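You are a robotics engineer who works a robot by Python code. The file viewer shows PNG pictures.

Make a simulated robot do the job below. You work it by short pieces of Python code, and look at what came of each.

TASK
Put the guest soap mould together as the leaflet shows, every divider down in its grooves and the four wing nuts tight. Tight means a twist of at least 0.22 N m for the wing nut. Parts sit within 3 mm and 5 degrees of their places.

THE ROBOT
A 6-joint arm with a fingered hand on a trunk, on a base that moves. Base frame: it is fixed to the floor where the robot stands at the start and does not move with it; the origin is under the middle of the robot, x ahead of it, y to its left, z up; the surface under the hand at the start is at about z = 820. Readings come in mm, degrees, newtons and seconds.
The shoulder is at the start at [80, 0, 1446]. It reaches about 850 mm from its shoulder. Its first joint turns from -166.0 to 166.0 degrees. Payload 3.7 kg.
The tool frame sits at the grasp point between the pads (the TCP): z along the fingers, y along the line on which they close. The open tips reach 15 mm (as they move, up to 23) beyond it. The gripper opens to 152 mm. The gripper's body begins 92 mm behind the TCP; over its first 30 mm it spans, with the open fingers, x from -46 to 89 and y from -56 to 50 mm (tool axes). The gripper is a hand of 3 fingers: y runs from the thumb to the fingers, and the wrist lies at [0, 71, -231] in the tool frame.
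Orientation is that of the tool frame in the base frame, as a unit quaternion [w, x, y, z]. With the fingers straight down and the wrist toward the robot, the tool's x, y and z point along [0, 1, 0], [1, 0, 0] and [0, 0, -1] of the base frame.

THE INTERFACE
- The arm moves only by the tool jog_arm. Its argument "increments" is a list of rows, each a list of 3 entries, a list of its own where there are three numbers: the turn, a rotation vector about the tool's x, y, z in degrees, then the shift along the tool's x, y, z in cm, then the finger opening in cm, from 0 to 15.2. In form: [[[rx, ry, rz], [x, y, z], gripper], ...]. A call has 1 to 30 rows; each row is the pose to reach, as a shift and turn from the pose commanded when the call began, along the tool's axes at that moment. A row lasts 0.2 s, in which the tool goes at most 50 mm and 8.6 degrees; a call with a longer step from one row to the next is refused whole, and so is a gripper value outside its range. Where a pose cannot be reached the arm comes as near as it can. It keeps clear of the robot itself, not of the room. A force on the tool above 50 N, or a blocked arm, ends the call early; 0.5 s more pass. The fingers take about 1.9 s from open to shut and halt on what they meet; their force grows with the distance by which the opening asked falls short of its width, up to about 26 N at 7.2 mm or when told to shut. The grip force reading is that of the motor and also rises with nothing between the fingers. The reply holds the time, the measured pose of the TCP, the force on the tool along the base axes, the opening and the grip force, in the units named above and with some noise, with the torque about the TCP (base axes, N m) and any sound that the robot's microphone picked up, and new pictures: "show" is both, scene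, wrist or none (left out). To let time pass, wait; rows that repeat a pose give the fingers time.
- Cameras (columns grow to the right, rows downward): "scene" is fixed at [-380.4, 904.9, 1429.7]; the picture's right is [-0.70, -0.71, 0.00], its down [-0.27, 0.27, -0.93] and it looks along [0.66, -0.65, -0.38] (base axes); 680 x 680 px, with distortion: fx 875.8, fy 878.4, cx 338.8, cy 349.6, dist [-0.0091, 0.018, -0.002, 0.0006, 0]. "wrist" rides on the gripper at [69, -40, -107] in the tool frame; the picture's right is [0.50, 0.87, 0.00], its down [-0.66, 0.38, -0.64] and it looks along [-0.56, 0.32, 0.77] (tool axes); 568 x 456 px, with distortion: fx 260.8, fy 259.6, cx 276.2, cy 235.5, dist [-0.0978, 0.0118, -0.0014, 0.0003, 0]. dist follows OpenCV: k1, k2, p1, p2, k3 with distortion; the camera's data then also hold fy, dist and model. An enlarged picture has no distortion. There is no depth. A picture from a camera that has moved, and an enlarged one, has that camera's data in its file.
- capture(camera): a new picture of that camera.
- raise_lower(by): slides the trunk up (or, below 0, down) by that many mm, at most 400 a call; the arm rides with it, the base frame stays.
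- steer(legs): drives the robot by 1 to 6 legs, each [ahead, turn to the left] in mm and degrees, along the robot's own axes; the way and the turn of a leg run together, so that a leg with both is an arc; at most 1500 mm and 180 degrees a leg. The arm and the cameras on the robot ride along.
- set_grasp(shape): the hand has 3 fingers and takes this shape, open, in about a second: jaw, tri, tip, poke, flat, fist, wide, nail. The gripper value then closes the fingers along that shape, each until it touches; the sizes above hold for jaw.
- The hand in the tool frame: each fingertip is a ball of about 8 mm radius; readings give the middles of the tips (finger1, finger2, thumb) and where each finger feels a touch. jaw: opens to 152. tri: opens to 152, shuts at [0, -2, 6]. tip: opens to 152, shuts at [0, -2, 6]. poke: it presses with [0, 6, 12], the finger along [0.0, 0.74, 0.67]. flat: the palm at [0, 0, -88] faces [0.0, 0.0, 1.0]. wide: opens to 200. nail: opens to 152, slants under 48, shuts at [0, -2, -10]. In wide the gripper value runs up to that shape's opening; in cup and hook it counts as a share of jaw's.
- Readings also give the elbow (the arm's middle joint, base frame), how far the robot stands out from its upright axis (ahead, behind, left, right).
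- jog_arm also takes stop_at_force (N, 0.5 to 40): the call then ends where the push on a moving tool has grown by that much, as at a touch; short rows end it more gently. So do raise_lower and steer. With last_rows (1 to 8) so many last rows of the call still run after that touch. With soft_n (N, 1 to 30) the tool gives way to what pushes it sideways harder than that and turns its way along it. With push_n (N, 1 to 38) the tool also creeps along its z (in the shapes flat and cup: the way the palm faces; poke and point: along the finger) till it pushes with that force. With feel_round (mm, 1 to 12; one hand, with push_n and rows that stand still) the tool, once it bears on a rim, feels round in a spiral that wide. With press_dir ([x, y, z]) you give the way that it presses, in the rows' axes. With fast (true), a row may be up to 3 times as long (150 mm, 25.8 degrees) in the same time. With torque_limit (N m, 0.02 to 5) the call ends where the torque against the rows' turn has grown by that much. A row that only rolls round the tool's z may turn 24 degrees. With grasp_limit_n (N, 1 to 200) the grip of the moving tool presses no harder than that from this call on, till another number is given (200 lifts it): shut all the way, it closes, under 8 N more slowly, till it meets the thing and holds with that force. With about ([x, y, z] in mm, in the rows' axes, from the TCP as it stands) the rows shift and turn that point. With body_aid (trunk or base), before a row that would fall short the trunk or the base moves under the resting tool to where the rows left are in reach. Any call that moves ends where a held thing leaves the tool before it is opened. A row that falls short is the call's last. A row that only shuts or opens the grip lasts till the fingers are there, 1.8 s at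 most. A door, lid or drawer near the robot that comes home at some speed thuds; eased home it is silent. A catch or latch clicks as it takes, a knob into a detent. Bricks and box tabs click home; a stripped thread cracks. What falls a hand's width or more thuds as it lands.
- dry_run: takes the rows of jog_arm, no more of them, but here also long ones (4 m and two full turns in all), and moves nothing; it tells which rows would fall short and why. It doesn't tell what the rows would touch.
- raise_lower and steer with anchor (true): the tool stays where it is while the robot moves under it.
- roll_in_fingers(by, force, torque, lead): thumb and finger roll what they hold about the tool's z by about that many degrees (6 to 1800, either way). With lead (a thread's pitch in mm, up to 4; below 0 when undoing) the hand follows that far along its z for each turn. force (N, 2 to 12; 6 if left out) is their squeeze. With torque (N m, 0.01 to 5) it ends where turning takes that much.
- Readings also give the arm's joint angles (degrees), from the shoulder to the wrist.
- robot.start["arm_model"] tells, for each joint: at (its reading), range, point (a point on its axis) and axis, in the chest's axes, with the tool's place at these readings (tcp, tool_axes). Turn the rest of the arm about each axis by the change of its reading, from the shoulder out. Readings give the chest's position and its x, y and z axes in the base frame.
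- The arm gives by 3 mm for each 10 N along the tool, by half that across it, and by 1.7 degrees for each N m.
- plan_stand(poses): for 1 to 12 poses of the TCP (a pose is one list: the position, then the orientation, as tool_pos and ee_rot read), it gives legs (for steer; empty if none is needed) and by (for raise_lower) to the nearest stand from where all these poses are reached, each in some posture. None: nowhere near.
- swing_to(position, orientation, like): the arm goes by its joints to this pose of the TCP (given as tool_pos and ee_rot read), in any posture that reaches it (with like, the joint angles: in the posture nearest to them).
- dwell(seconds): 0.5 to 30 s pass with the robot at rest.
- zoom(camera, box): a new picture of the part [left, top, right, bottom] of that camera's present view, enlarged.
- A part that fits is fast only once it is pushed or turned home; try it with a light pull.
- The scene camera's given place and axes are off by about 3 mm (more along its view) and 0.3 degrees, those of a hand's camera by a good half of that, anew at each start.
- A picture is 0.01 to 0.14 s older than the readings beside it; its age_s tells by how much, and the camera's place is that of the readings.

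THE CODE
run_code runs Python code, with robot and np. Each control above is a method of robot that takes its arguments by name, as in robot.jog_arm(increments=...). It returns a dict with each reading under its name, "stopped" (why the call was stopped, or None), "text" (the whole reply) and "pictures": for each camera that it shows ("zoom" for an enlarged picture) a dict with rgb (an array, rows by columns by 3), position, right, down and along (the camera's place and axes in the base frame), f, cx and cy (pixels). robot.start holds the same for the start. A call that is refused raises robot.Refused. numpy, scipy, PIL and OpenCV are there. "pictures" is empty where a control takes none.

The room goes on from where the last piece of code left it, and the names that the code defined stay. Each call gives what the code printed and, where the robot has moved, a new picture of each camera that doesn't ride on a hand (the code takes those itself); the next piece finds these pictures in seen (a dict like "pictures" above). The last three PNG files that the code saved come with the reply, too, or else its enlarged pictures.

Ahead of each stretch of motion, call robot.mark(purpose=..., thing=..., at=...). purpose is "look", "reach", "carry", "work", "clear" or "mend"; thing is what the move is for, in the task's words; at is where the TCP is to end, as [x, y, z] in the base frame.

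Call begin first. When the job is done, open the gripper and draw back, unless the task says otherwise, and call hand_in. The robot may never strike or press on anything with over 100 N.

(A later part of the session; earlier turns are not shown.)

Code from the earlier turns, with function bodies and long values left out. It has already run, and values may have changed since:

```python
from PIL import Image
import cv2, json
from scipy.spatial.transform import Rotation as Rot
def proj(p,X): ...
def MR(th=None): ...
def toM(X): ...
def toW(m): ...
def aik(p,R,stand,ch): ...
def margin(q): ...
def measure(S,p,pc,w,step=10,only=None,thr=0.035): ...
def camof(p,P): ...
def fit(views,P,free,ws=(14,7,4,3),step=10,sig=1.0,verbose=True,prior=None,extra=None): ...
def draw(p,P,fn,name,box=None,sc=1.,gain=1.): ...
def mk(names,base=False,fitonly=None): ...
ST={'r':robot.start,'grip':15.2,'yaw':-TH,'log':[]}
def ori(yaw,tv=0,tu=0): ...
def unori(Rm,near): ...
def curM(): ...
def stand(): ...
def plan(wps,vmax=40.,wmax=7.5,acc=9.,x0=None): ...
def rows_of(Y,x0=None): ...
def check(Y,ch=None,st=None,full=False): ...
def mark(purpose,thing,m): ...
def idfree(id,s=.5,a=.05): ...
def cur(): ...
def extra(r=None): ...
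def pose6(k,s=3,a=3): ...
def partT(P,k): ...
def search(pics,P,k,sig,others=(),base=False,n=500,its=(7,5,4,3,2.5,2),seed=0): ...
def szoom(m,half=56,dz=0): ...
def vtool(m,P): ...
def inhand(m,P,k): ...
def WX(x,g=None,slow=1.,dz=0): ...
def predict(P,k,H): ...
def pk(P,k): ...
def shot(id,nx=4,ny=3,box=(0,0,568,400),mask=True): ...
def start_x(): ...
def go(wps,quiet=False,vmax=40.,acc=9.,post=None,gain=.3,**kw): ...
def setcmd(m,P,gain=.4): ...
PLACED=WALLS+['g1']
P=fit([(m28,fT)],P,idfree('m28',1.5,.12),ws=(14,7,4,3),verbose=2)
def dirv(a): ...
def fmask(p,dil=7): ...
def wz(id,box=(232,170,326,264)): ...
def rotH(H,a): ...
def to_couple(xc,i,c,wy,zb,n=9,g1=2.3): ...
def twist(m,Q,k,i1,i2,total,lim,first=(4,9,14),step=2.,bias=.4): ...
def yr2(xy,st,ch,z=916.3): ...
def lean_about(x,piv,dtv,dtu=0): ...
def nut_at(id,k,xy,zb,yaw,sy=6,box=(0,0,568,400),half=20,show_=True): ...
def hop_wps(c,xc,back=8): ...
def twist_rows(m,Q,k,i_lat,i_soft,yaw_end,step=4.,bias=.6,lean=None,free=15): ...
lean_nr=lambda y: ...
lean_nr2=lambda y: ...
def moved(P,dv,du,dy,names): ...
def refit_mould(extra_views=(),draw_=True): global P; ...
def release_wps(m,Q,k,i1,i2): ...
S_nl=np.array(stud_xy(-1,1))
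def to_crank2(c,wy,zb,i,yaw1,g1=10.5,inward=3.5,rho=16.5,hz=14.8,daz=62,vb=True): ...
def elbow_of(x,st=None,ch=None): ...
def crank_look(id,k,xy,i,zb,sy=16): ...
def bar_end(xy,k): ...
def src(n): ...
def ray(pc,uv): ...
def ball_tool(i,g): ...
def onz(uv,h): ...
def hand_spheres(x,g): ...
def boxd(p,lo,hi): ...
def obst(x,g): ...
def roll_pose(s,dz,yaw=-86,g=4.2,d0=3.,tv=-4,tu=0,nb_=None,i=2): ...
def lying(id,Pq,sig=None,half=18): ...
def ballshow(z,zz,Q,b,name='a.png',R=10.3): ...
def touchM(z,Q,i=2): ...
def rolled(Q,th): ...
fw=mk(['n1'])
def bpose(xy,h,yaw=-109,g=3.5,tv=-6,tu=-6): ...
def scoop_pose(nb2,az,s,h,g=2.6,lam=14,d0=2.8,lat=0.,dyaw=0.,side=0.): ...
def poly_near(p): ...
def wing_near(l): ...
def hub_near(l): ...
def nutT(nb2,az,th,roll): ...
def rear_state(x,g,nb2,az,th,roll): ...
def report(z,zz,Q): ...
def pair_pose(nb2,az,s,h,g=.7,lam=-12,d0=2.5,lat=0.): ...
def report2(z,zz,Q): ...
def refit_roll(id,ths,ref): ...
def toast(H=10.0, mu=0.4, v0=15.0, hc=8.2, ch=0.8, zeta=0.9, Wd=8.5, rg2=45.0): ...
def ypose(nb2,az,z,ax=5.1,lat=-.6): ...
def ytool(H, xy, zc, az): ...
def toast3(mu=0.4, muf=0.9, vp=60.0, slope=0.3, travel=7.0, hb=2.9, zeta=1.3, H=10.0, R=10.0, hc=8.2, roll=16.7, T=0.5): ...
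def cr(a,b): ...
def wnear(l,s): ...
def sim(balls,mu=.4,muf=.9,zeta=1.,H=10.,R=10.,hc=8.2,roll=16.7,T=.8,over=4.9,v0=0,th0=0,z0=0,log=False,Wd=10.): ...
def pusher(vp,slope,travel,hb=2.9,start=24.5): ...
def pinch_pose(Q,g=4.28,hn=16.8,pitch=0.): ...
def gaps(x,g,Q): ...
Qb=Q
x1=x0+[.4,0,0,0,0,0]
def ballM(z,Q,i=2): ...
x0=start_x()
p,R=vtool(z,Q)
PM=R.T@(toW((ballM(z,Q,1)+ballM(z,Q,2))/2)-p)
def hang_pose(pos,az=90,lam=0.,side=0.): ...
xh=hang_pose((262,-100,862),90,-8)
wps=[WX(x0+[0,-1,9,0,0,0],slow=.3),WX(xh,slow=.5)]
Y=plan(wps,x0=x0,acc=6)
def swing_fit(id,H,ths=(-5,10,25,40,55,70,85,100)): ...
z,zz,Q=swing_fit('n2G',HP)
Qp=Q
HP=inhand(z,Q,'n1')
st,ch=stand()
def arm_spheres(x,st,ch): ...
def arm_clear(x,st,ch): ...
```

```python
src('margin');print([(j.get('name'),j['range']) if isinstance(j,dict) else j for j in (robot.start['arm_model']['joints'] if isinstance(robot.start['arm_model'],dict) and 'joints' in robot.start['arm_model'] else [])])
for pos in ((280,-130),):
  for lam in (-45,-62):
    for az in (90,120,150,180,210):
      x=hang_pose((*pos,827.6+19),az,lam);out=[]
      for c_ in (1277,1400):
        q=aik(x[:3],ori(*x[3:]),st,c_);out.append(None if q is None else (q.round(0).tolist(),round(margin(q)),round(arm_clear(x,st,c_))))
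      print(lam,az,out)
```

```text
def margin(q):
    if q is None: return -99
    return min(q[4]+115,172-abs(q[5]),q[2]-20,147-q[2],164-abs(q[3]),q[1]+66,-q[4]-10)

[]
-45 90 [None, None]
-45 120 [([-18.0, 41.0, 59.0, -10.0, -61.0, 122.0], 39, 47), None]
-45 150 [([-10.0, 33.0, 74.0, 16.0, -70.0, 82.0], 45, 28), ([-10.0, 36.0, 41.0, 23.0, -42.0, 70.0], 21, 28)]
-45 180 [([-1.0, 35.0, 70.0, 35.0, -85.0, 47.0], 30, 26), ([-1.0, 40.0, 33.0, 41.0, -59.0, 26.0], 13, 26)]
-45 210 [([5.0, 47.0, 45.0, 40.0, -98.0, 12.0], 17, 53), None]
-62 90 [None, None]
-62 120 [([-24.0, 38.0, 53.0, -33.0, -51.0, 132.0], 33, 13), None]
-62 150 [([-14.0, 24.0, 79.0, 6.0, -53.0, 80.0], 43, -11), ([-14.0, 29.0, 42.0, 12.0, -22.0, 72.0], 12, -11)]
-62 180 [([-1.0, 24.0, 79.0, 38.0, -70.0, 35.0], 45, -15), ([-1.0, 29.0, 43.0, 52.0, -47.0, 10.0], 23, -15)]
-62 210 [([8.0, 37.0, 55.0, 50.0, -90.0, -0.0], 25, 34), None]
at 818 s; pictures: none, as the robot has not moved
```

```python
def arm_clear(x,st,ch,det=False):
    S=arm_spheres(x,st,ch);p,R=S[:,:3],S[:,3];n=np.array([-.888,0,.46]);t=np.array([.46,0,.888]);q=p-np.array([197,18,820]);loc=np.c_[q@n,q[:,1],q@t]
    o=dict(wall=(boxd(p,(-110,-130,820),(110,143,888))-R).min(),leafA=(boxd(loc,(-150,0,0),(0,430,300))-R).min(),floor=(p[:,2]-840-R).min(),
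      bars=min((boxd(p,(-142,u-12,820),(142,u+12,896))-R).min() for u in (-118,131)),nuts=min((boxd(p,(a-18,b-18,820),(a+18,b+18,918))-R).min() for a in (-124,125) for b in (-118,131)))
    return o if det else min(o.values())
def allclear(x,g,st,ch):
    o=obst(x,g);p,R=hand_spheres(x,g);o['batt2']=(boxd(p,(237.5,-200,820),(360,-178,837.6))-R).min();o.update(arm_clear(x,st,ch,True));return o
res=[]
for v in (265,280,295,310):
  for u in (-112,-125,-138,-150):
    for az in range(100,215,8):
      for lam in (-70,):
        x=hang_pose((v,u,827.6+19),az,lam);q=aik(x[:3],ori(*x[3:]),st,ch)
        if margin(q)<6: continue
        o=allclear(x,4.1,st,ch);sc=min(a*(3 if k in ('tray','batten','batt2','table') else 1) for k,a in o.items());res.append((round(sc,1),v,u,az,lam,round(margin(q)),{k:round(a) for k,a in o.items() if a<25}))
res.sort(key=lambda a:-a[0])
for a in res[:12]: print(a)
print(ST['r']['time_s'])
```

```text
(np.float64(10.7), 265, -150, 108, -70, 11, {'batten': 4, 'tray': 8, 'table': 15, 'batt2': 11, 'leafA': 17})
(np.float64(7.0), 265, -150, 116, -70, 30, {'batten': 2, 'tray': 8, 'table': 15, 'batt2': 8})
(np.float64(7.0), 280, -150, 116, -70, 23, {'batten': 2, 'tray': 8, 'table': 15, 'batt2': 8, 'leafA': 25})
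(np.float64(7.0), 295, -150, 116, -70, 11, {'batten': 2, 'tray': 8, 'table': 15, 'batt2': 8, 'leafA': 19})
(np.float64(6.4), 265, -150, 124, -70, 38, {'batten': 2, 'tray': 8, 'table': 15, 'wall': 20, 'leaf': 25, 'batt2': 5, 'bars': 22, 'nuts': 14})
(np.float64(6.4), 280, -150, 124, -70, 36, {'batten': 2, 'tray': 8, 'table': 15, 'leaf': 25, 'batt2': 5, 'nuts': 20})
(np.float64(6.4), 295, -150, 124, -70, 30, {'batten': 2, 'tray': 8, 'table': 15, 'leaf': 25, 'batt2': 5})
(np.float64(6.4), 295, -150, 132, -70, 32, {'batten': 2, 'tray': 8, 'table': 15, 'leaf': 24, 'batt2': 3, 'bars': 23, 'nuts': 9})
(np.float64(6.4), 310, -150, 124, -70, 21, {'batten': 2, 'tray': 8, 'table': 15, 'leaf': 25, 'batt2': 5})
(np.float64(6.4), 310, -150, 132, -70, 29, {'batten': 2, 'tray': 8, 'table': 15, 'leaf': 24, 'batt2': 3, 'nuts': 16})
(np.float64(3.8), 265, -138, 116, -70, 28, {'batten': 1, 'tray': 8, 'table': 15, 'leaf': 15, 'batt2': 19, 'leafA': 22})
(np.float64(3.8), 265, -138, 124, -70, 39, {'batten': 1, 'tray': 8, 'table': 15, 'wall': 20, 'leaf': 13, 'batt2': 16, 'nuts': 23})
817.8
at 818 s; pictures: none, as the robot has not moved
```

```python
res=[]
for v in (255,265,280,295):
  for u in (-30,-40,-50,-112,-125,-138,-150):
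    for az in range(104,217,8):
      for lam in (-63,):
        x=hang_pose((v,u,827.6+18.7),az,lam);q=aik(x[:3],ori(*x[3:]),st,ch)
        if margin(q)<6: continue
        o=allclear(x,4.1,st,ch);sc=min(a*(2 if k in ('tray','batten','batt2','table') else 1) for k,a in o.items())
        c_=np.array([v,u])+7*dirv(az);pk_=[]
        for dy in (0,-60,-120):
            xq=np.r_[c_,845,az-240+dy,0,0];pk_.append(round(margin(aik(xq[:3],ori(*xq[3:]),st,ch))))
        res.append((round(sc,1),v,u,az,lam,round(margin(q)),{k:round(a) for k,a in o.items() if a<25},pk_))
res.sort(key=lambda a:-a[0])
for a in res[:14]: print(a)
```

```text
(np.float64(15.3), 255, -150, 104, -63, 18, {'batten': 10, 'tray': 8, 'table': 15, 'batt2': 15}, [31, 15, -99])
(np.float64(15.3), 255, -150, 112, -63, 32, {'batten': 9, 'tray': 8, 'table': 15, 'batt2': 11}, [27, 5, 5])
(np.float64(15.3), 265, -150, 104, -63, 12, {'batten': 10, 'tray': 8, 'table': 15, 'batt2': 13, 'leafA': 21}, [25, 16, -99])
(np.float64(15.3), 265, -150, 112, -63, 30, {'batten': 9, 'tray': 8, 'table': 15, 'batt2': 10}, [20, 5, -99])
(np.float64(15.3), 280, -150, 112, -63, 22, {'batten': 9, 'tray': 8, 'table': 15, 'batt2': 10}, [3, 6, -99])
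(np.float64(15.3), 295, -150, 112, -63, 9, {'batten': 9, 'tray': 8, 'table': 15, 'batt2': 10, 'leafA': 21}, [-99, 7, -99])
(np.float64(14.4), 255, -150, 120, -63, 45, {'batten': 8, 'tray': 8, 'table': 15, 'batt2': 8, 'nuts': 14}, [22, -5, 17])
(np.float64(14.2), 255, -138, 104, -63, 16, {'batten': 7, 'tray': 8, 'table': 15, 'leaf': 24, 'leafA': 15}, [31, 16, -99])
(np.float64(13.0), 265, -150, 120, -63, 42, {'batten': 8, 'tray': 8, 'table': 15, 'batt2': 7, 'nuts': 22}, [14, -5, 6])
(np.float64(13.0), 280, -150, 120, -63, 36, {'batten': 8, 'tray': 8, 'table': 15, 'batt2': 7}, [-99, -5, -99])
(np.float64(13.0), 295, -150, 120, -63, 28, {'batten': 8, 'tray': 8, 'table': 15, 'batt2': 7}, [-99, -4, -99])
(np.float64(12.3), 255, -138, 112, -63, 30, {'batten': 6, 'tray': 8, 'table': 15, 'batt2': 22}, [28, 7, 0])
(np.float64(12.3), 265, -138, 112, -63, 28, {'batten': 6, 'tray': 8, 'table': 15, 'batt2': 21, 'leafA': 23}, [21, 7, -99])
(np.float64(12.3), 280, -138, 112, -63, 19, {'batten': 6, 'tray': 8, 'table': 15, 'batt2': 21, 'leafA': 16}, [4, 8, -99])
at 818 s; pictures: none, as the robot has not moved
```

```python
w=robot.capture(camera='wrist')['pictures']['wrist'];m=shot('n2G2',4,3,(0,0,568,400));im=m['rgb'].copy()
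for u in (-70.7,-80.7,-178,-200):
    for v in np.arange(238,340,6):
        q=proj(m,toW([v,u,837.6]))[0];cv2.circle(im,(int(q[0]),int(q[1])),4,(255,0,0),-1)
Image.fromarray(im).resize((1420,1000)).save('a.png')
setcmd(z,Q,.6);x0=start_x();R0=ori(*x0[3:6]);p0=x0[:3]+R0@PM
n=13;Y=[]
for j in range(1,n+1):
    s=j/n;e=s*s*(3-2*s)*.6+s*.4;ea=min(1,e*1.25)
    pos=p0+(np.array([265,-140,827.6+18.7+5])-p0)*np.array([e,ea,e**2.5]);Y.append(np.r_[hang_pose(pos,90+22*ea,-8-55*e),3.6])
Y=np.array(Y);check(Y)
for y in Y: o=allclear(y[:6],4.1,st,ch);k=sorted(o,key=o.get);print(y.round(1),[(a,round(o[a])) for a in k[:4]])
print(robot.dry_run(increments=rows_of(Y,x0))['text'].split('\n')[0],elbow_of(Y[-1]))
print(np.round([np.degrees(Rot.from_matrix(ori(*a[3:6]).T@ori(*b[3:6])).magnitude()) for a,b in zip(np.vstack([np.r_[x0,0],Y]),Y)],1))
```

```text
visual tool [ 262.06 -114.47  869.75 -149.83    0.13   -8.02] minus fused [ 0.41 -1.24 -0.12  0.02  0.01 -0.05] minus chain [-0.2  -0.51  0.1   0.12  0.09 -0.03]
13 rows; min margin -3.4 at row 12; max joint step 9
[ 253.9  -88.9  867.4 -299.2   -4.    -3.4    3.6] [('batten', 14), ('tray', 20), ('leaf', 26), ('table', 28)]
[ 253.7  -91.8  866.7 -297.7   -3.7   -6.8    3.6] [('batten', 10), ('tray', 18), ('leaf', 20), ('table', 25)]
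[ 253.5  -95.5  865.6 -295.8   -3.2  -10.9    3.6] [('batten', 5), ('leaf', 14), ('tray', 14), ('table', 22)]
[ 253.2  -99.9  864.2 -293.6   -2.2  -15.7    3.6] [('batten', 1), ('leaf', 7), ('tray', 11), ('table', 18)]
[ 252.9 -104.9  862.5 -291.2   -0.6  -20.8    3.6] [('batten', -4), ('leaf', 1), ('tray', 6), ('table', 14)]
[ 252.7 -110.2  860.5 -288.7    1.4  -26.1    3.6] [('batten', -6), ('leaf', -4), ('tray', 2), ('table', 10)]
[ 252.4 -115.8  858.2 -286.2    4.1  -31.3    3.6] [('leaf', -8), ('batten', -7), ('tray', -3), ('table', 5)]
[ 252.3 -121.4  855.6 -283.7    7.1  -36.2    3.6] [('leaf', -11), ('batten', -8), ('tray', -7), ('table', 0)]
[ 252.2 -126.9  852.9 -281.3   10.4  -40.7    3.6] [('leaf', -11), ('tray', -10), ('batten', -6), ('table', -4)]
[ 252.4 -130.5  850.2 -279.9   13.2  -44.8    3.6] [('leaf', -12), ('tray', -10), ('table', -8), ('batten', -4)]
[ 252.8 -130.9  847.7 -280.1   14.6  -48.6    3.6] [('leaf', -14), ('table', -12), ('tray', -10), ('batten', -4)]
[ 253.1 -131.3  845.5 -280.2   15.8  -51.6    3.6] [('leaf', -16), ('table', -15), ('tray', -8), ('batten', -3)]
[ 253.4 -131.5  844.  -280.3   16.6  -53.7    3.6] [('table', -18), ('leaf', -16), ('tray', -5), ('batten', -1)]
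would fall short: row 1, 2, 3, 4, 5, 6, 7, 8, 9, 10, 11, 12, 13 (row 1: joint 6 at its end (1 is at the shoulder); short by 22.0 mm and 131.0 degrees; no clear posture reaches the last pose from here; it does with the base 300.0 mm ahead and 0.0 to the left and the trunk moved by 150.0; it does with the tool turned by [1.0, -18.0, -24.0] degrees about the base axes; with body_aid the robot looks for a place from which the rows are in reach) (array([ -47.  ,  -66.54, 1124.46]), array([ 180.99,   16.31, 1020.13]))
[149.    3.6   4.5   5.2   5.7   6.    6.1   6.    5.7   5.    4.1   3.2   2.2]
at 818 s; pictures: scene, a.png
```

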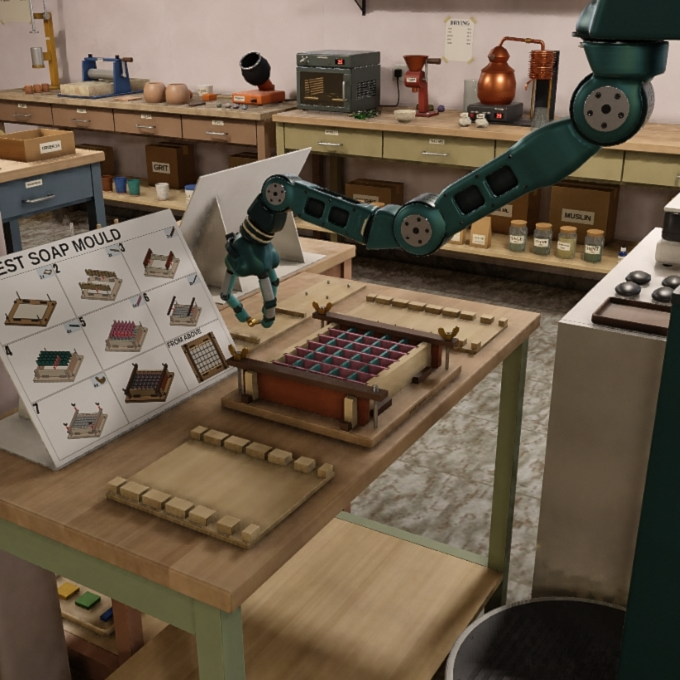

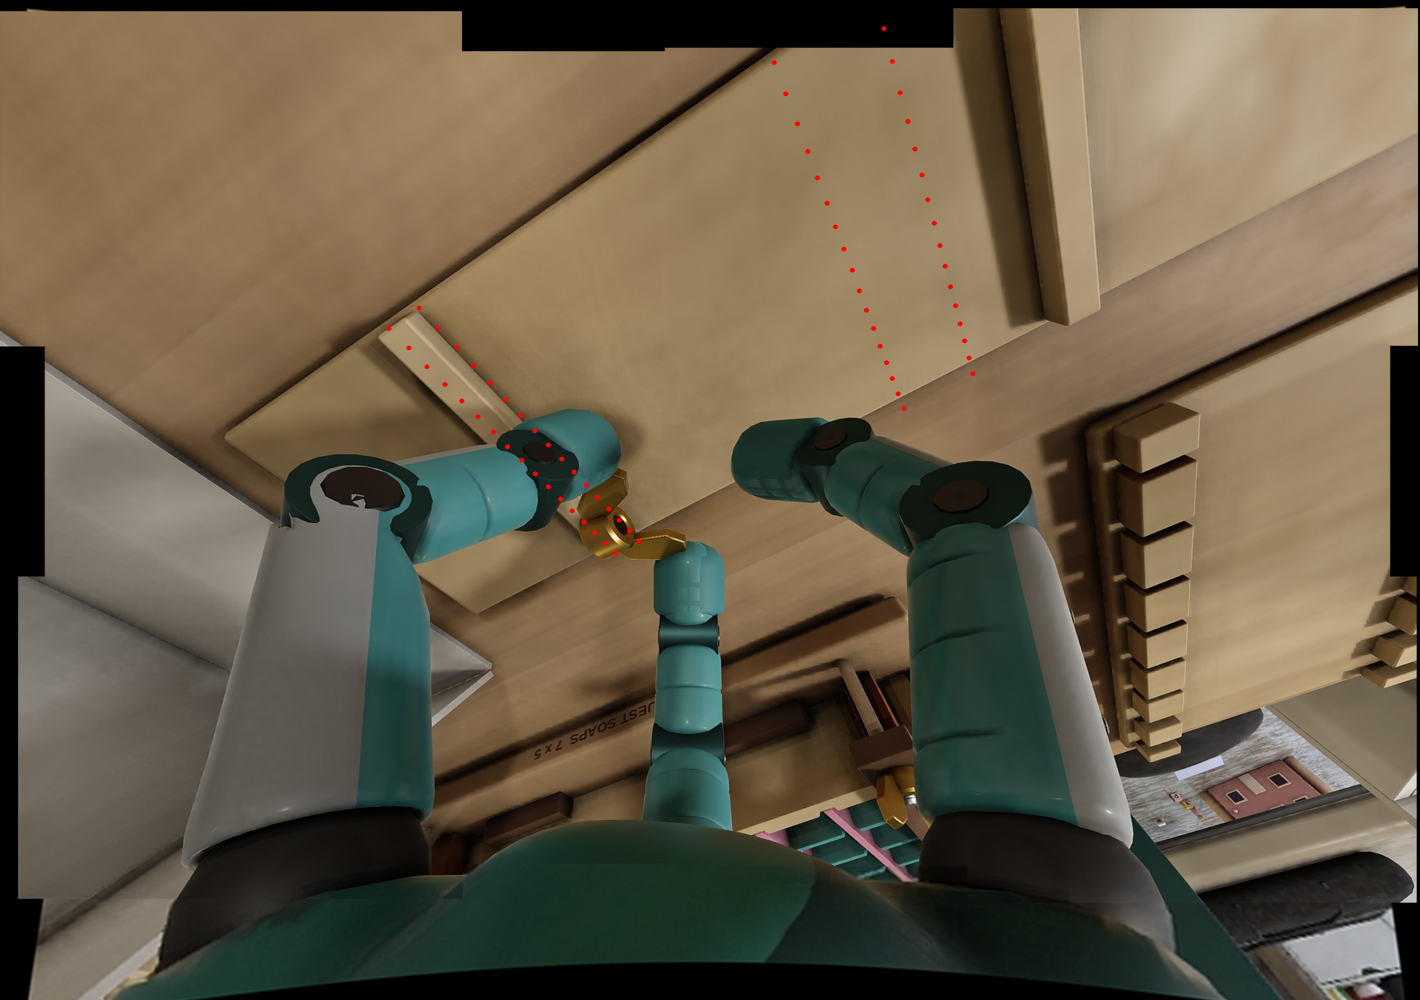

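```python
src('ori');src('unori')
import types,dis
def gl(code,acc):
    for i in dis.get_instructions(code):
        if i.opname=='LOAD_GLOBAL': acc.add(i.argval)
    for c_ in code.co_consts:
        if isinstance(c_,types.CodeType): gl(c_,acc)
    return acc
used={}
for nm,f in list(globals().items()):
    if isinstance(f,types.FunctionType) and f.__globals__ is globals():
        for g_ in gl(f.__code__,set()):
            if g_ in globals() and not callable(globals()[g_]) and not isinstance(globals()[g_],types.ModuleType): used.setdefault(g_,[]).append(nm)
print({k:v[:3] for k,v in used.items()})
```

```text
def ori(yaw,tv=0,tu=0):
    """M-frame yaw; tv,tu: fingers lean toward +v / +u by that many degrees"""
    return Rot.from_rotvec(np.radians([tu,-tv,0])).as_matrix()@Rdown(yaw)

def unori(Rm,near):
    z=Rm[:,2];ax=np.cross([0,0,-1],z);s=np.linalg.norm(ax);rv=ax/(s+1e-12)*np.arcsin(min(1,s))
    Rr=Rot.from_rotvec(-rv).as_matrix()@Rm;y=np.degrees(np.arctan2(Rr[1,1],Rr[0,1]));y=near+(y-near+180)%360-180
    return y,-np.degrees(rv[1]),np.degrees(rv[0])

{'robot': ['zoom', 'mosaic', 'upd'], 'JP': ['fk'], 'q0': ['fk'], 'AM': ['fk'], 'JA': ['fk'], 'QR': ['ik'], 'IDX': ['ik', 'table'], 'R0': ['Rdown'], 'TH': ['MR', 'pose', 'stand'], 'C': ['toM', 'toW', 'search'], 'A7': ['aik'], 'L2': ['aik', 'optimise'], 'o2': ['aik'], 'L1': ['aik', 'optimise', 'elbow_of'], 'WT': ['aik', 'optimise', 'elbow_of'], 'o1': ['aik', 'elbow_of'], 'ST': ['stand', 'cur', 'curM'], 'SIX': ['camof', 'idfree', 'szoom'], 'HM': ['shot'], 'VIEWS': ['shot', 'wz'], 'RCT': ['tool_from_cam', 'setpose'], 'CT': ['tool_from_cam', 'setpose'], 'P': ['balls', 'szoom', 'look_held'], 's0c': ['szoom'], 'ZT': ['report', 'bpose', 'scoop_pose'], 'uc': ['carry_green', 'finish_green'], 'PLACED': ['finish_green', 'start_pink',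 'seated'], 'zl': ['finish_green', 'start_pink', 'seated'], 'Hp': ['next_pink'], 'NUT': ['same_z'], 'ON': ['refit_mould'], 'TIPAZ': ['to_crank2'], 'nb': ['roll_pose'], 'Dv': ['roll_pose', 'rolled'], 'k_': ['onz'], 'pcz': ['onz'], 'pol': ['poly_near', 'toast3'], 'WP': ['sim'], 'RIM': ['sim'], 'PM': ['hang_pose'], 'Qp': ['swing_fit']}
at 818 s; pictures: none, as the robot has not moved
```

```python
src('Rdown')
R0=np.array([[0,1,0],[1,0,0],[0,0,-1.]])
print(np.abs(ori(*curM()[3:6])-MR().T@cur()[1]).max(),curM(),start_x())
def allclear(x,g,st,ch):
    o=obst(x,g);p,R=hand_spheres(x,g);o['batt2']=(boxd(p,(237.5,-240,820),(360,-218,837.6))-R).min();o.update(arm_clear(x,st,ch,True));return o
x0=start_x();pp0=x0[:3]+ori(*x0[3:6])@PM;TG=np.array([268,-160,827.6+18.7]);Y=[]
for j in range(1,13):
    s_=j/12;e_=s_*s_*(3-2*s_)*.6+s_*.4;ea=min(1,e_*1.25);ea=ea+.25*ea*(1-ea)
    pos=pp0+(TG+[0,0,5]-pp0)*np.array([e_,ea,e_**2.5]);Y.append(np.r_[hang_pose(pos,90+23*ea,-8-57*e_),3.6])
Y=np.array(Y);check(Y)
for y in Y: o=allclear(y[:6],4.1,st,ch);k=sorted(o,key=o.get);print(y.round(1),[(a,round(o[a])) for a in k[:6]])
print(robot.dry_run(increments=rows_of(Y,x0))['text'].split('\n')[0],elbow_of(Y[-1]))
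print(np.round([np.degrees(Rot.from_matrix(ori(*a[3:6]).T@ori(*b[3:6])).magnitude()) for a,b in zip(np.vstack([np.r_[x0,0],Y]),Y)],1))
```

```text
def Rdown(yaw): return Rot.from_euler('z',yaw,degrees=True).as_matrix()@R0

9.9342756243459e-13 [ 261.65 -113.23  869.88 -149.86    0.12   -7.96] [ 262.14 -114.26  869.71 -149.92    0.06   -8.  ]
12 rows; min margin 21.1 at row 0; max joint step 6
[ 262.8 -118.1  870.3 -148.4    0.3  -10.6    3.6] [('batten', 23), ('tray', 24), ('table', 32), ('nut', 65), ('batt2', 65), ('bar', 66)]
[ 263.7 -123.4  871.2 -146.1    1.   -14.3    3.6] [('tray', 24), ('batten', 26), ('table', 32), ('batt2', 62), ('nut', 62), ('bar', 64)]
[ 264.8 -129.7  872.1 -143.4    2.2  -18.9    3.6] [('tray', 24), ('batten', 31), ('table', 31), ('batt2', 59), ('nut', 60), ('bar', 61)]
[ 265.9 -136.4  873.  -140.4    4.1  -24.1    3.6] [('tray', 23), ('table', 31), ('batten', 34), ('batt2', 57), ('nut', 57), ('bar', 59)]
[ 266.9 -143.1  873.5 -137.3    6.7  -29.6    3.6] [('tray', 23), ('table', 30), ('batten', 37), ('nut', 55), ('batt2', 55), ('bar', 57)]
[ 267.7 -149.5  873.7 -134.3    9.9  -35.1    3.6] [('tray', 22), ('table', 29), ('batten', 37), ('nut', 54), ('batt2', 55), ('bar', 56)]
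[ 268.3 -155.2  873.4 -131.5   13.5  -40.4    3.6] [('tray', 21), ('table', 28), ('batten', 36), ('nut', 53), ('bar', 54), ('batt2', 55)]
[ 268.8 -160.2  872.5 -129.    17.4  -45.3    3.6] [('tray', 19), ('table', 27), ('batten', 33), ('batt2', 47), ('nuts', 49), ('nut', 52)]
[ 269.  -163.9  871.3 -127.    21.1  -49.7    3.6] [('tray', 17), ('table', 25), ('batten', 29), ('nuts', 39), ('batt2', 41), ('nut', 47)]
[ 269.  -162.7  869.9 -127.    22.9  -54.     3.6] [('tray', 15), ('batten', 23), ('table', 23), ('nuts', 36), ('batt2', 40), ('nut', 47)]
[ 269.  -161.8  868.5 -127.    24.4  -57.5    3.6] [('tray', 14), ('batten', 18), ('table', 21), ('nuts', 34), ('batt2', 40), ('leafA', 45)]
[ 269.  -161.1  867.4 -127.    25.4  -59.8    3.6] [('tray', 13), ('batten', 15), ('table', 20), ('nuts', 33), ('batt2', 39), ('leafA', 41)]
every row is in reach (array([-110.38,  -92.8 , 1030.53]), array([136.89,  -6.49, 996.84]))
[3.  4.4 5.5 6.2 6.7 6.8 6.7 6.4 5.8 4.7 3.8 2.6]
at 818 s; pictures: scene
```

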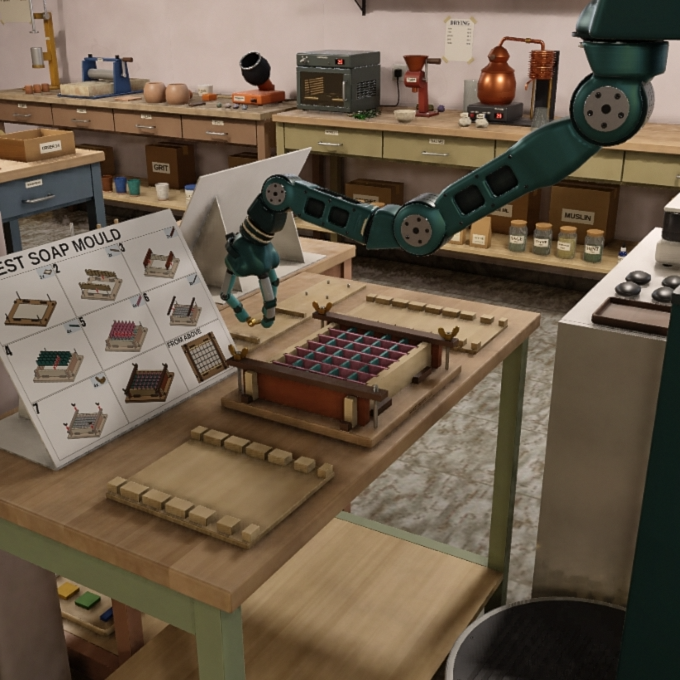

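```python
mark('mend','wing nut',Y[-1])
r=go(Y);extra()
z,zz,Q=swing_fit('n2H',HP,ths=(0,5,12));report2(z,zz,Q)
```

```text
t 820.6 M [ 269.57 -160.78  866.88 -127.08   25.2   -59.85] F [-0.7 -0.3 -0.3] T [-0.04  0.02 -0.01] gap 39.3 gf 2.5 stop: None
  rows 12 margin 21 err [ 0.53  0.33 -0.51 -0.08 -0.2  -0.02]
fingertips: [[19.3, 11.4, 5.5], [-24.0, 14.9, 6.0], [-0.8, -28.1, 6.0]] | touch: [-, [-20.9, 8.1, 5.6], [-3.0, -22.9, 6.4]] | joint angles: [-22.9, 38.7, 0.0, 51.1, -40.4, -53.7, 139.8]
[426, 424, 395]
nut [ 265.34 -153.79  834.81   22.85   26.02    2.55] theta 63.9 D az 118.1
   0 [ 275.3 -175.2  886.9] in nut [-1.4  1.6 57.1] hub gap 36.7 wing gap 27.0 touch None
   1 [ 244.2 -170.3  851.5] in nut [-26.6   0.5  17. ] hub gap 10.2 wing gap -1.4 touch [-17.1   0.6  17.7]
   2 [ 292.7 -149.2  850. ] in nut [26.3  1.5 17.5] hub gap 10.1 wing gap -1.7 touch [18.7  0.5 19.1]
   pair fwd -6.7 lat -0.1 h 31.1
at 821 s; pictures: scene, a.png
```

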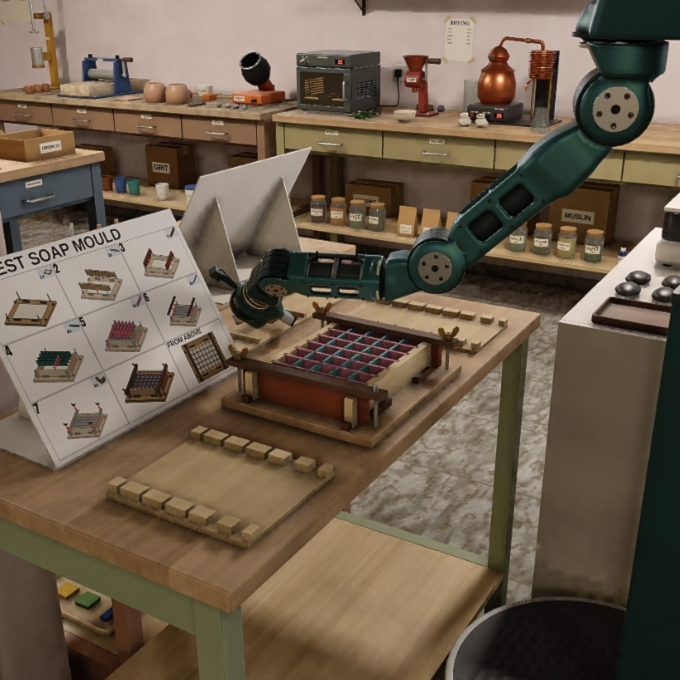

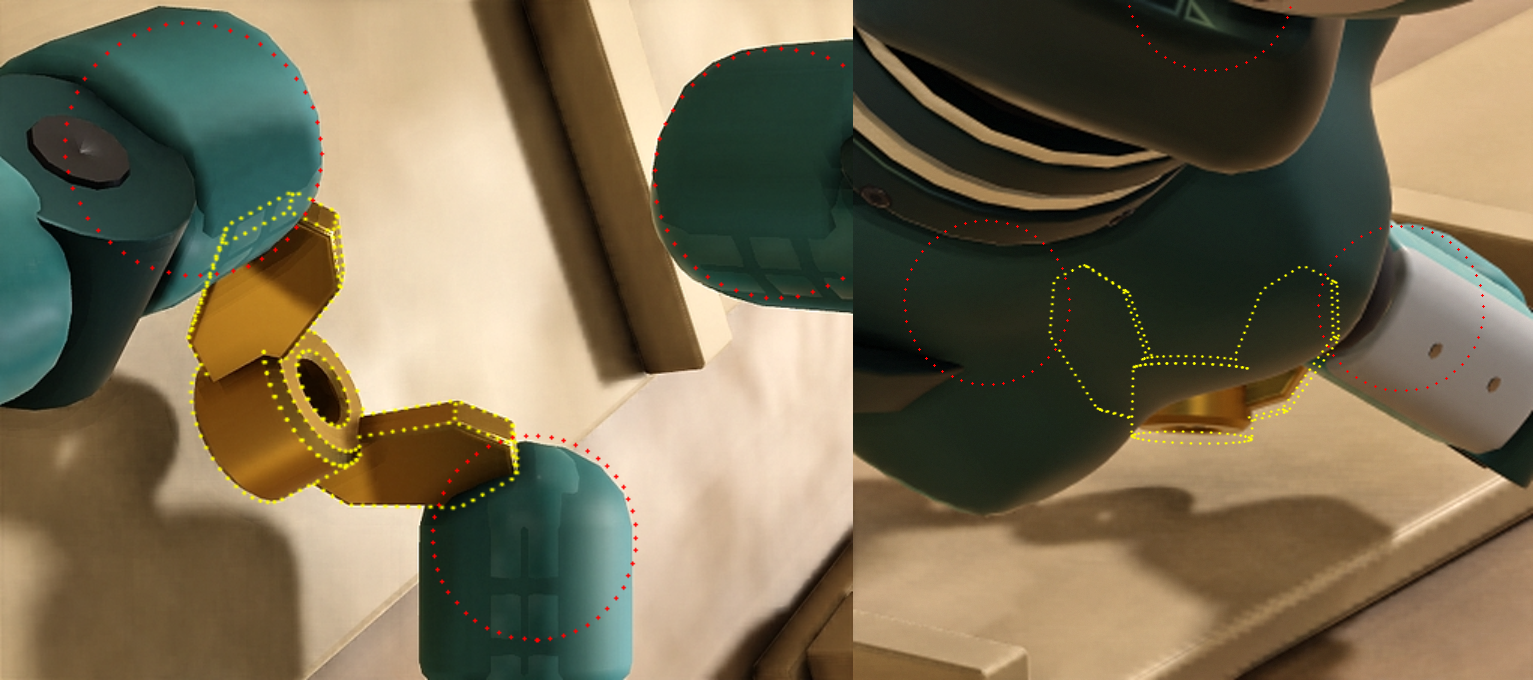

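```python
Qp=Q;HP=inhand(z,Q,'n1');x0=start_x();pp0=x0[:3]+ori(*x0[3:6])@PM
Y=np.array([np.r_[hang_pose(pp0+[0,0,dz],113,lam),3.6] for dz,lam in ((-1.5,-66.5),(-3,-68),(-4,-69),(-4.6,-69))])
print({k:round(a) for k,a in allclear(Y[-1][:6],4.1,st,ch).items() if a<30},Y[0].round(1),x0.round(1))
mark('mend','wing nut',Y[-1])
r=go(Y,stop_at_force=2,gain=0);extra()
z,zz,Q=swing_fit('n2I',HP,ths=(0,4));report2(z,zz,Q)
```

```text
{'batten': 9, 'tray': 8, 'table': 15} [ 269.  -160.6  865.8 -127.    26.   -61.2    3.6] [ 269.2 -161.   867.2 -127.    25.3  -59.8]
t 821.6 M [ 269.51 -158.47  864.12 -126.95   27.21  -63.3 ] F [-0.7  0.3  1. ] T [ 0.    0.01 -0.03] gap 39.3 gf 2.5 stop: None
  rows 4 margin 27 err [0.76 1.51 1.42 0.05 0.25 0.22]
fingertips: [[19.3, 11.4, 5.5], [-24.0, 14.9, 6.0], [-0.8, -28.1, 6.0]] | touch: [-, [-21.0, 7.7, 6.0], [-2.8, -22.9, 5.4]] | joint angles: [-24.0, 39.1, 0.0, 46.7, -47.2, -51.1, 144.6]
[407, 404]
nut [ 265.96 -153.82  831.01   23.06   22.21    2.24] theta 67.7 D az 118.5
   0 [ 274.5 -171.6  884.9] in nut [-1.2  2.1 57.3] hub gap 36.9 wing gap 27.3 touch None
   1 [ 244.6 -169.1  848.3] in nut [-26.4   0.9  17.2] hub gap 10.1 wing gap -1.6 touch [-16.6   0.5  17.7]
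   2 [ 292.9 -147.8  847.1] in nut [26.5  1.8 17.7] hub gap 10.4 wing gap -1.4 touch [18.9  1.8 19.5]
   pair fwd -5.4 lat 0.2 h 28.1
at 822 s; pictures: scene, a.png
```

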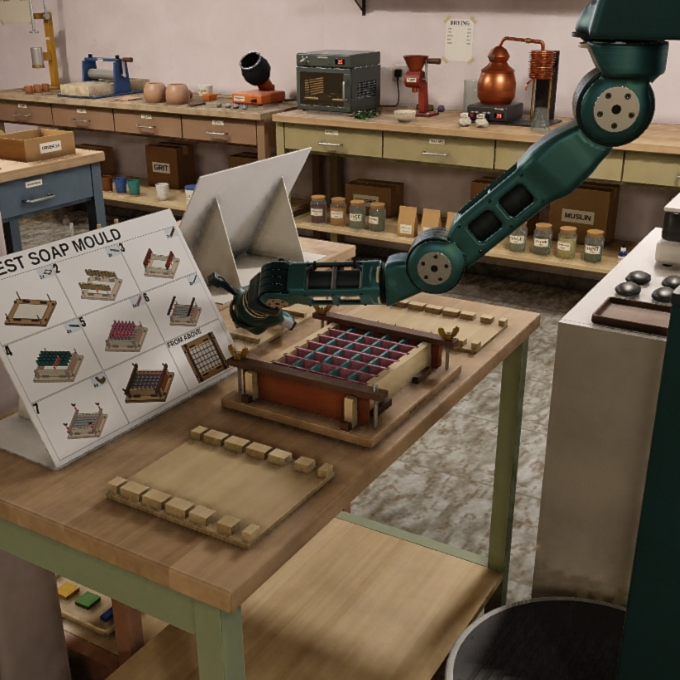

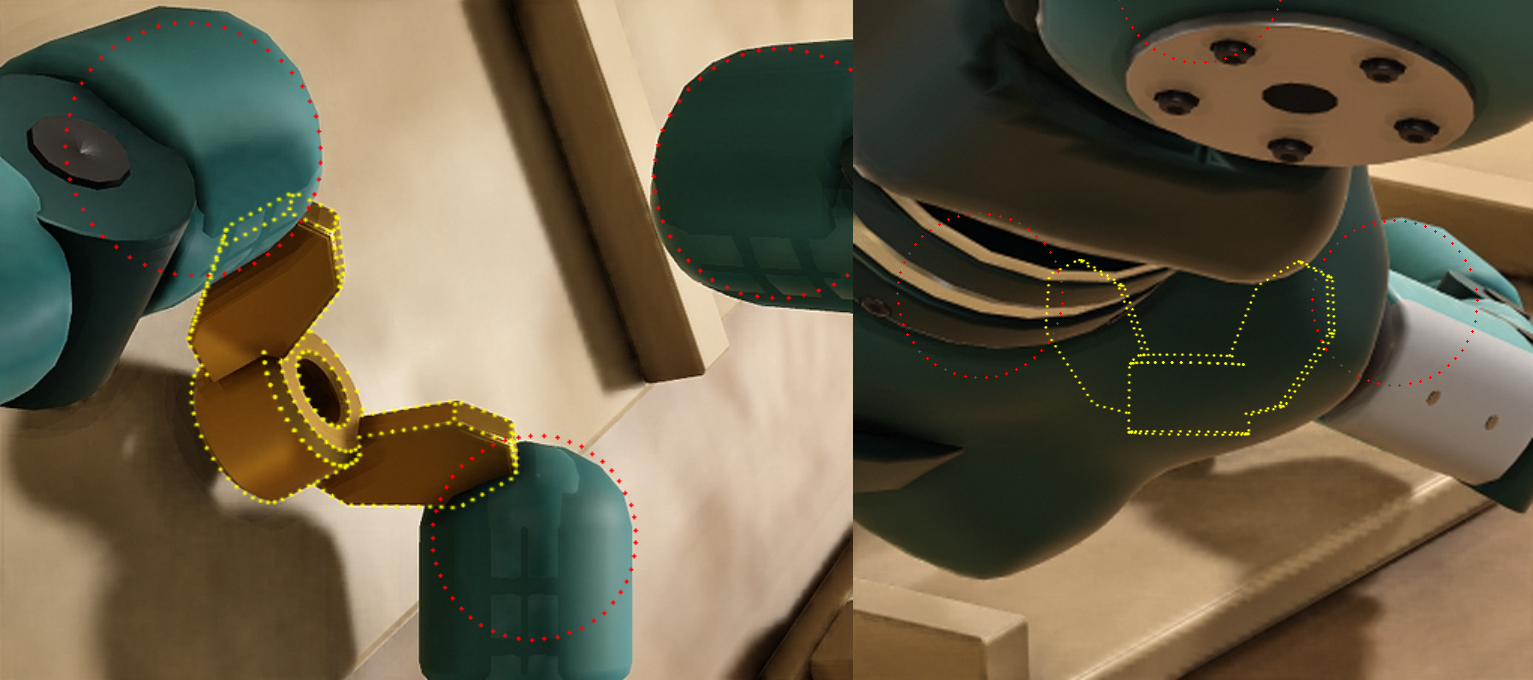

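```python
x0=start_x()
Y=np.array([np.r_[x0+[0,0,dz,0,0,0],g] for dz,g in ((-1.0,3.6),(-1.0,4.7),(.5,5.6))])
mark('mend','wing nut',Y[-1])
r=go(Y,gain=0);extra()
c_=pk(Q,'n1')[:2]+.6*dirv(118)
Pq=dict(Q,n1v=c_[0],n1u=c_[1],n1z=827.6,n1y=25.,n1rv=0.,n1ru=0.)
cc=proj(ST['cam'],toW([*c_,838]))[0];z=wz('n2J',(int(cc[0])-70,int(cc[1])-56,int(cc[0])+70,int(cc[1])+56))
Q=search([z],Pq,'n1',(2,2,.2,8,.5,.5),n=400,its=(10,7,5,3))
Q=fit([(z,fw)],dict(Q,n1z=827.6,n1rv=0.,n1ru=0.),{'n1v':2,'n1u':2,'n1y':5}|idfree('n2J',.7,.05),ws=(5,4,3),step=4,verbose=2);draw(z,Q,fw,'a.png',None,1.6,1.3);print(pk(Q,'n1'))
```

```text
t 823.3 M [ 270.37 -157.71  863.31 -126.95   27.1   -63.26] F [-0.8  1.  -0.3] T [0.   0.   0.02] gap 54.7 gf 0.1 stop: None
  rows 3 margin 27 err [1.62 2.27 0.11 0.05 0.14 0.25]
fingertips: [[31.0, 17.9, 5.9], [-31.4, 18.3, 5.8], [-0.3, -35.9, 6.1]] | joint angles: [-24.1, 39.5, 0.0, 45.8, -47.4, -50.9, 145.1]
n,med: [(458, 0.34)]
n1v=264.60(0.68) n1u=-150.68(0.72) n1y=24.59(0.26) n2J_x=0.32(0.46) n2J_y=-0.05(0.66) n2J_z=-0.25(0.58) n2J_a=0.00(0.05) n2J_b=0.00(0.05) n2J_c=0.00(0.05)
[ 264.6  -150.68  827.6    24.59    0.      0.  ]
at 823 s; pictures: scene, a.png
```

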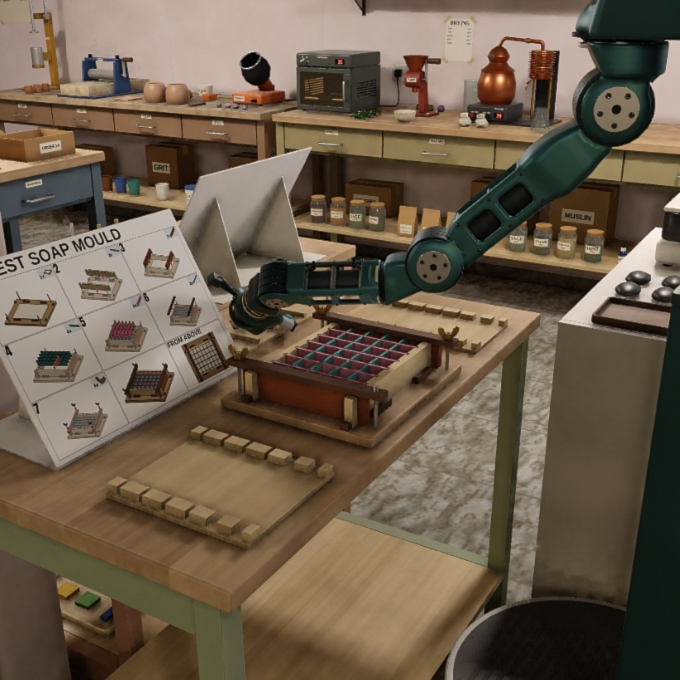

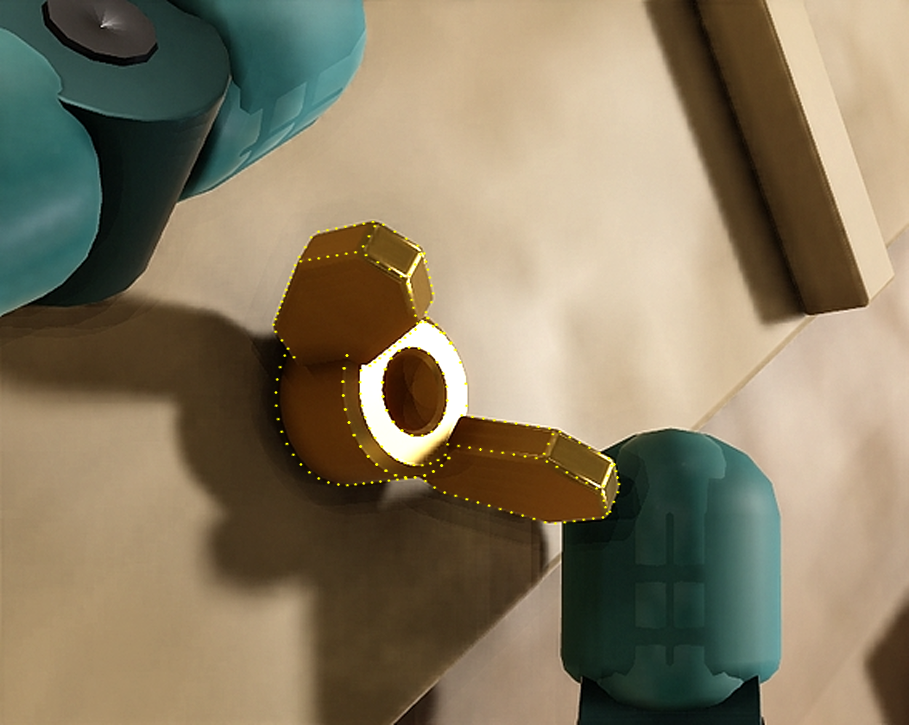

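```python
P.update({k:Q[k] for k in ('n1v','n1u','n1y')});P.update(n1z=827.6,n1rv=0.,n1ru=0.)
x0=start_x();pp0=x0[:3]+ori(*x0[3:6])@PM;TG=np.array([P['n1v'],P['n1u'],827.6+15.5]);azn=P['n1y']+90;Y=[]
for j in range(1,13):
    s_=j/12;e_=s_*s_*(3-2*s_)*.6+s_*.4
    pos=pp0+(TG-pp0)*np.array([e_,e_,e_**2])+[0,0,2.5*np.sin(np.pi*s_)];Y.append(np.r_[hang_pose(pos,113+(azn-113)*e_,-69+66*e_),5.6])
Y=np.array(Y);check(Y)
for y in Y: o=allclear(y[:6],5.6,st,ch);k=sorted(o,key=o.get);print(y.round(1),[(a,round(o[a])) for a in k[:4]],[float(a[1]) for a in gaps(y[:6],5.6,P)])
print(robot.dry_run(increments=rows_of(Y,x0))['text'].split('\n')[0])
print(np.round([np.degrees(Rot.from_matrix(ori(*a[3:6]).T@ori(*b[3:6])).magnitude()) for a,b in zip(np.vstack([np.r_[x0,0],Y]),Y)],1))
```

```text
12 rows; min margin 16.3 at row 11; max joint step 8
[ 268.9 -160.3  863.8 -126.9   25.9  -60.7    5.6] [('tray', 6), ('batten', 8), ('table', 13), ('nuts', 32)] [47.0, 6.2, 6.8]
[ 269.2 -160.8  864.2 -126.8   24.3  -56.7    5.6] [('tray', 6), ('batten', 12), ('table', 14), ('nuts', 33)] [47.7, 6.0, 6.6]
[ 269.5 -161.5  864.3 -126.7   22.2  -51.6    5.6] [('tray', 7), ('table', 15), ('batten', 17), ('nuts', 36)] [48.1, 5.7, 6.2]
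[ 269.8 -162.1  864.  -126.5   19.9  -45.8    5.6] [('tray', 7), ('table', 15), ('batten', 22), ('batt2', 40)] [48.2, 5.5, 6.0]
[ 270.2 -162.8  863.2 -126.4   17.3  -39.5    5.6] [('tray', 8), ('table', 15), ('batten', 27), ('batt2', 42)] [47.9, 5.4, 5.8]
[ 270.5 -163.4  861.9 -126.2   14.5  -32.9    5.6] [('tray', 8), ('table', 16), ('batten', 31), ('batt2', 38)] [47.3, 5.3, 5.8]
[ 270.8 -163.8  860.2 -126.    11.7  -26.4    5.6] [('tray', 8), ('table', 16), ('batt2', 32), ('batten', 35)] [46.5, 5.2, 5.9]
[ 271.  -164.1  858.  -125.9    9.   -20.1    5.6] [('tray', 8), ('table', 15), ('batt2', 25), ('batten', 37)] [44.0, 5.2, 5.9]
[ 271.2 -164.2  855.7 -125.7    6.5  -14.4    5.6] [('tray', 7), ('table', 15), ('batt2', 19), ('batten', 38)] [41.6, 5.1, 5.9]
[ 271.2 -164.2  853.3 -125.6    4.3   -9.4    5.6] [('tray', 6), ('table', 14), ('batt2', 14), ('batten', 39)] [39.5, 5.1, 6.0]
[ 271.3 -164.1  851.1 -125.5    2.5   -5.4    5.6] [('tray', 6), ('batt2', 11), ('table', 13), ('batten', 39)] [37.9, 5.1, 6.0]
[ 271.3 -164.   849.4 -125.4    1.2   -2.7    5.6] [('tray', 5), ('batt2', 9), ('table', 13), ('batten', 39)] [36.9, 5.1, 6.1]
every row is in reach
[3.  4.4 5.5 6.3 6.8 7.1 7.1 6.8 6.3 5.5 4.4 3. ]
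at 823 s; pictures: scene
```

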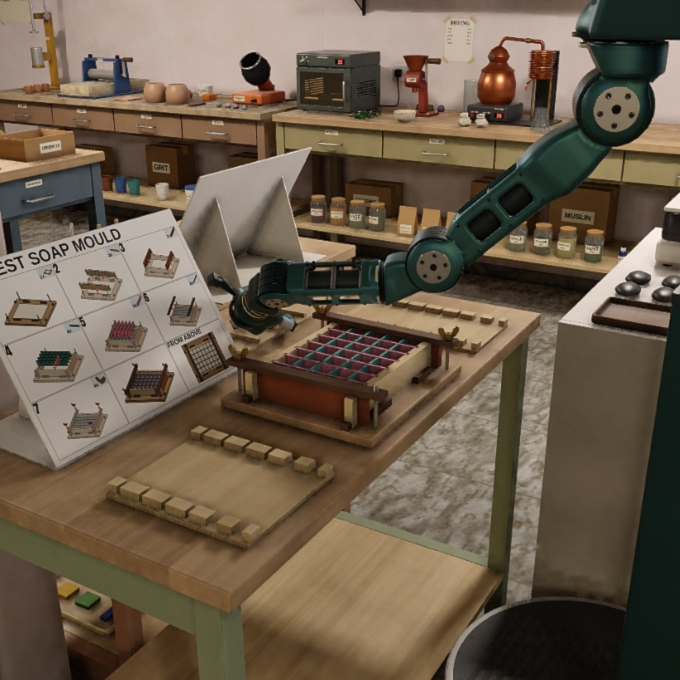

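```python
mark('reach','wing nut',Y[-1])
r=go(Y);extra()
def upright(id,Pq,half=20):
    m=fmask(shot(id,4,3,(0,0,568,400)),15)
    Pq=fit([(m,mk(PLACED,True))],Pq,idfree(id,.8,.1),ws=(8,4,3),verbose=2)
    cc=proj(camof(m,Pq),toW(pk(Pq,'n1')[:3]+[0,0,11]))[0]/(m['rgb'].shape[1]/568)
    z=wz(id,(int(cc[0])-62,int(cc[1])-50,int(cc[0])+62,int(cc[1])+50));zz=fmask(szoom(pk(Pq,'n1')[:3]+[0,0,10],half),9)
    Pq=search([z],Pq,'n1',(.8,.8,.3,3,1,1),n=200,its=(8,5,3))
    Q=fit([(z,fw),(zz,fw)],Pq,pose6('n1',1,3)|idfree(id,.7,.05),ws=(10,6,4,3),step=4,verbose=2);return z,zz,Q
z,zz,Q=upright('n2K',P);report2(z,zz,Q);setcmd(z,Q,0);print(gaps(ST['vis'],4.1,Q))
```

```text
t 826.3 M [ 270.21 -162.64  848.54 -125.37    1.18   -2.79] F [-0.  -0.1  0.8] T [ 0.    0.   -0.03] gap 55.2 gf 0.0 stop: None
  rows 12 margin 17 err [-1.05  1.35 -0.85  0.04 -0.07 -0.06]
fingertips: [[31.0, 17.9, 5.9], [-31.4, 18.3, 5.8], [-0.3, -35.9, 6.1]] | joint angles: [0.2, 54.9, 0.0, 36.5, 32.9, -70.4, 115.2]
n,med: [(190, 0.58)]
n2K_x=1.47(0.34) n2K_y=-0.49(0.42) n2K_z=-0.58(0.48) n2K_a=0.00(0.08) n2K_b=0.01(0.07) n2K_c=-0.00(0.06)
n,med: [(520, 0.45), (505, 0.39)]
n1v=265.05(0.32) n1u=-153.06(0.44) n1z=827.35(0.20) n1y=25.04(0.18) n1rv=-0.13(0.23) n1ru=-0.03(0.16) n2K_x=1.50(0.41) n2K_y=-0.55(0.42) n2K_z=-0.53(0.37) n2K_a=0.00(0.05) n2K_b=0.01(0.05) n2K_c=-0.01(0.05)
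nut [ 265.05 -153.06  827.35   25.04   -0.13   -0.03] theta 89.9 D az -50.5
   0 [ 286.8 -199.1  845.2] in nut [  0.2 -50.9  17.7] hub gap 34.1 wing gap 39.9 touch None
   1 [ 232.5 -161.1  842.2] in nut [-32.9   6.5  14.9] hub gap 16.4 wing gap 5.6 touch None
   2 [ 292.8 -133.2  842.1] in nut [33.6  6.2 14.8] hub gap 17.0 wing gap 6.1 touch None
   pair fwd -6.1 lat -1.9 h 22.6
visual tool [ 270.84 -164.22  848.68 -125.36    1.18   -2.79] minus fused [ 0.62 -1.58  0.14  0.01  0.   -0.  ] minus chain [-0.11 -0.64 -0.45  0.04 -0.05 -0.04]
[([0.3, -43.9, 17.6], np.float64(27.1)), ([-26.3, 2.8, 15.3], np.float64(-1.6)), ([27.6, 2.5, 15.2], np.float64(-0.5))]
at 826 s; pictures: scene, a.png
```

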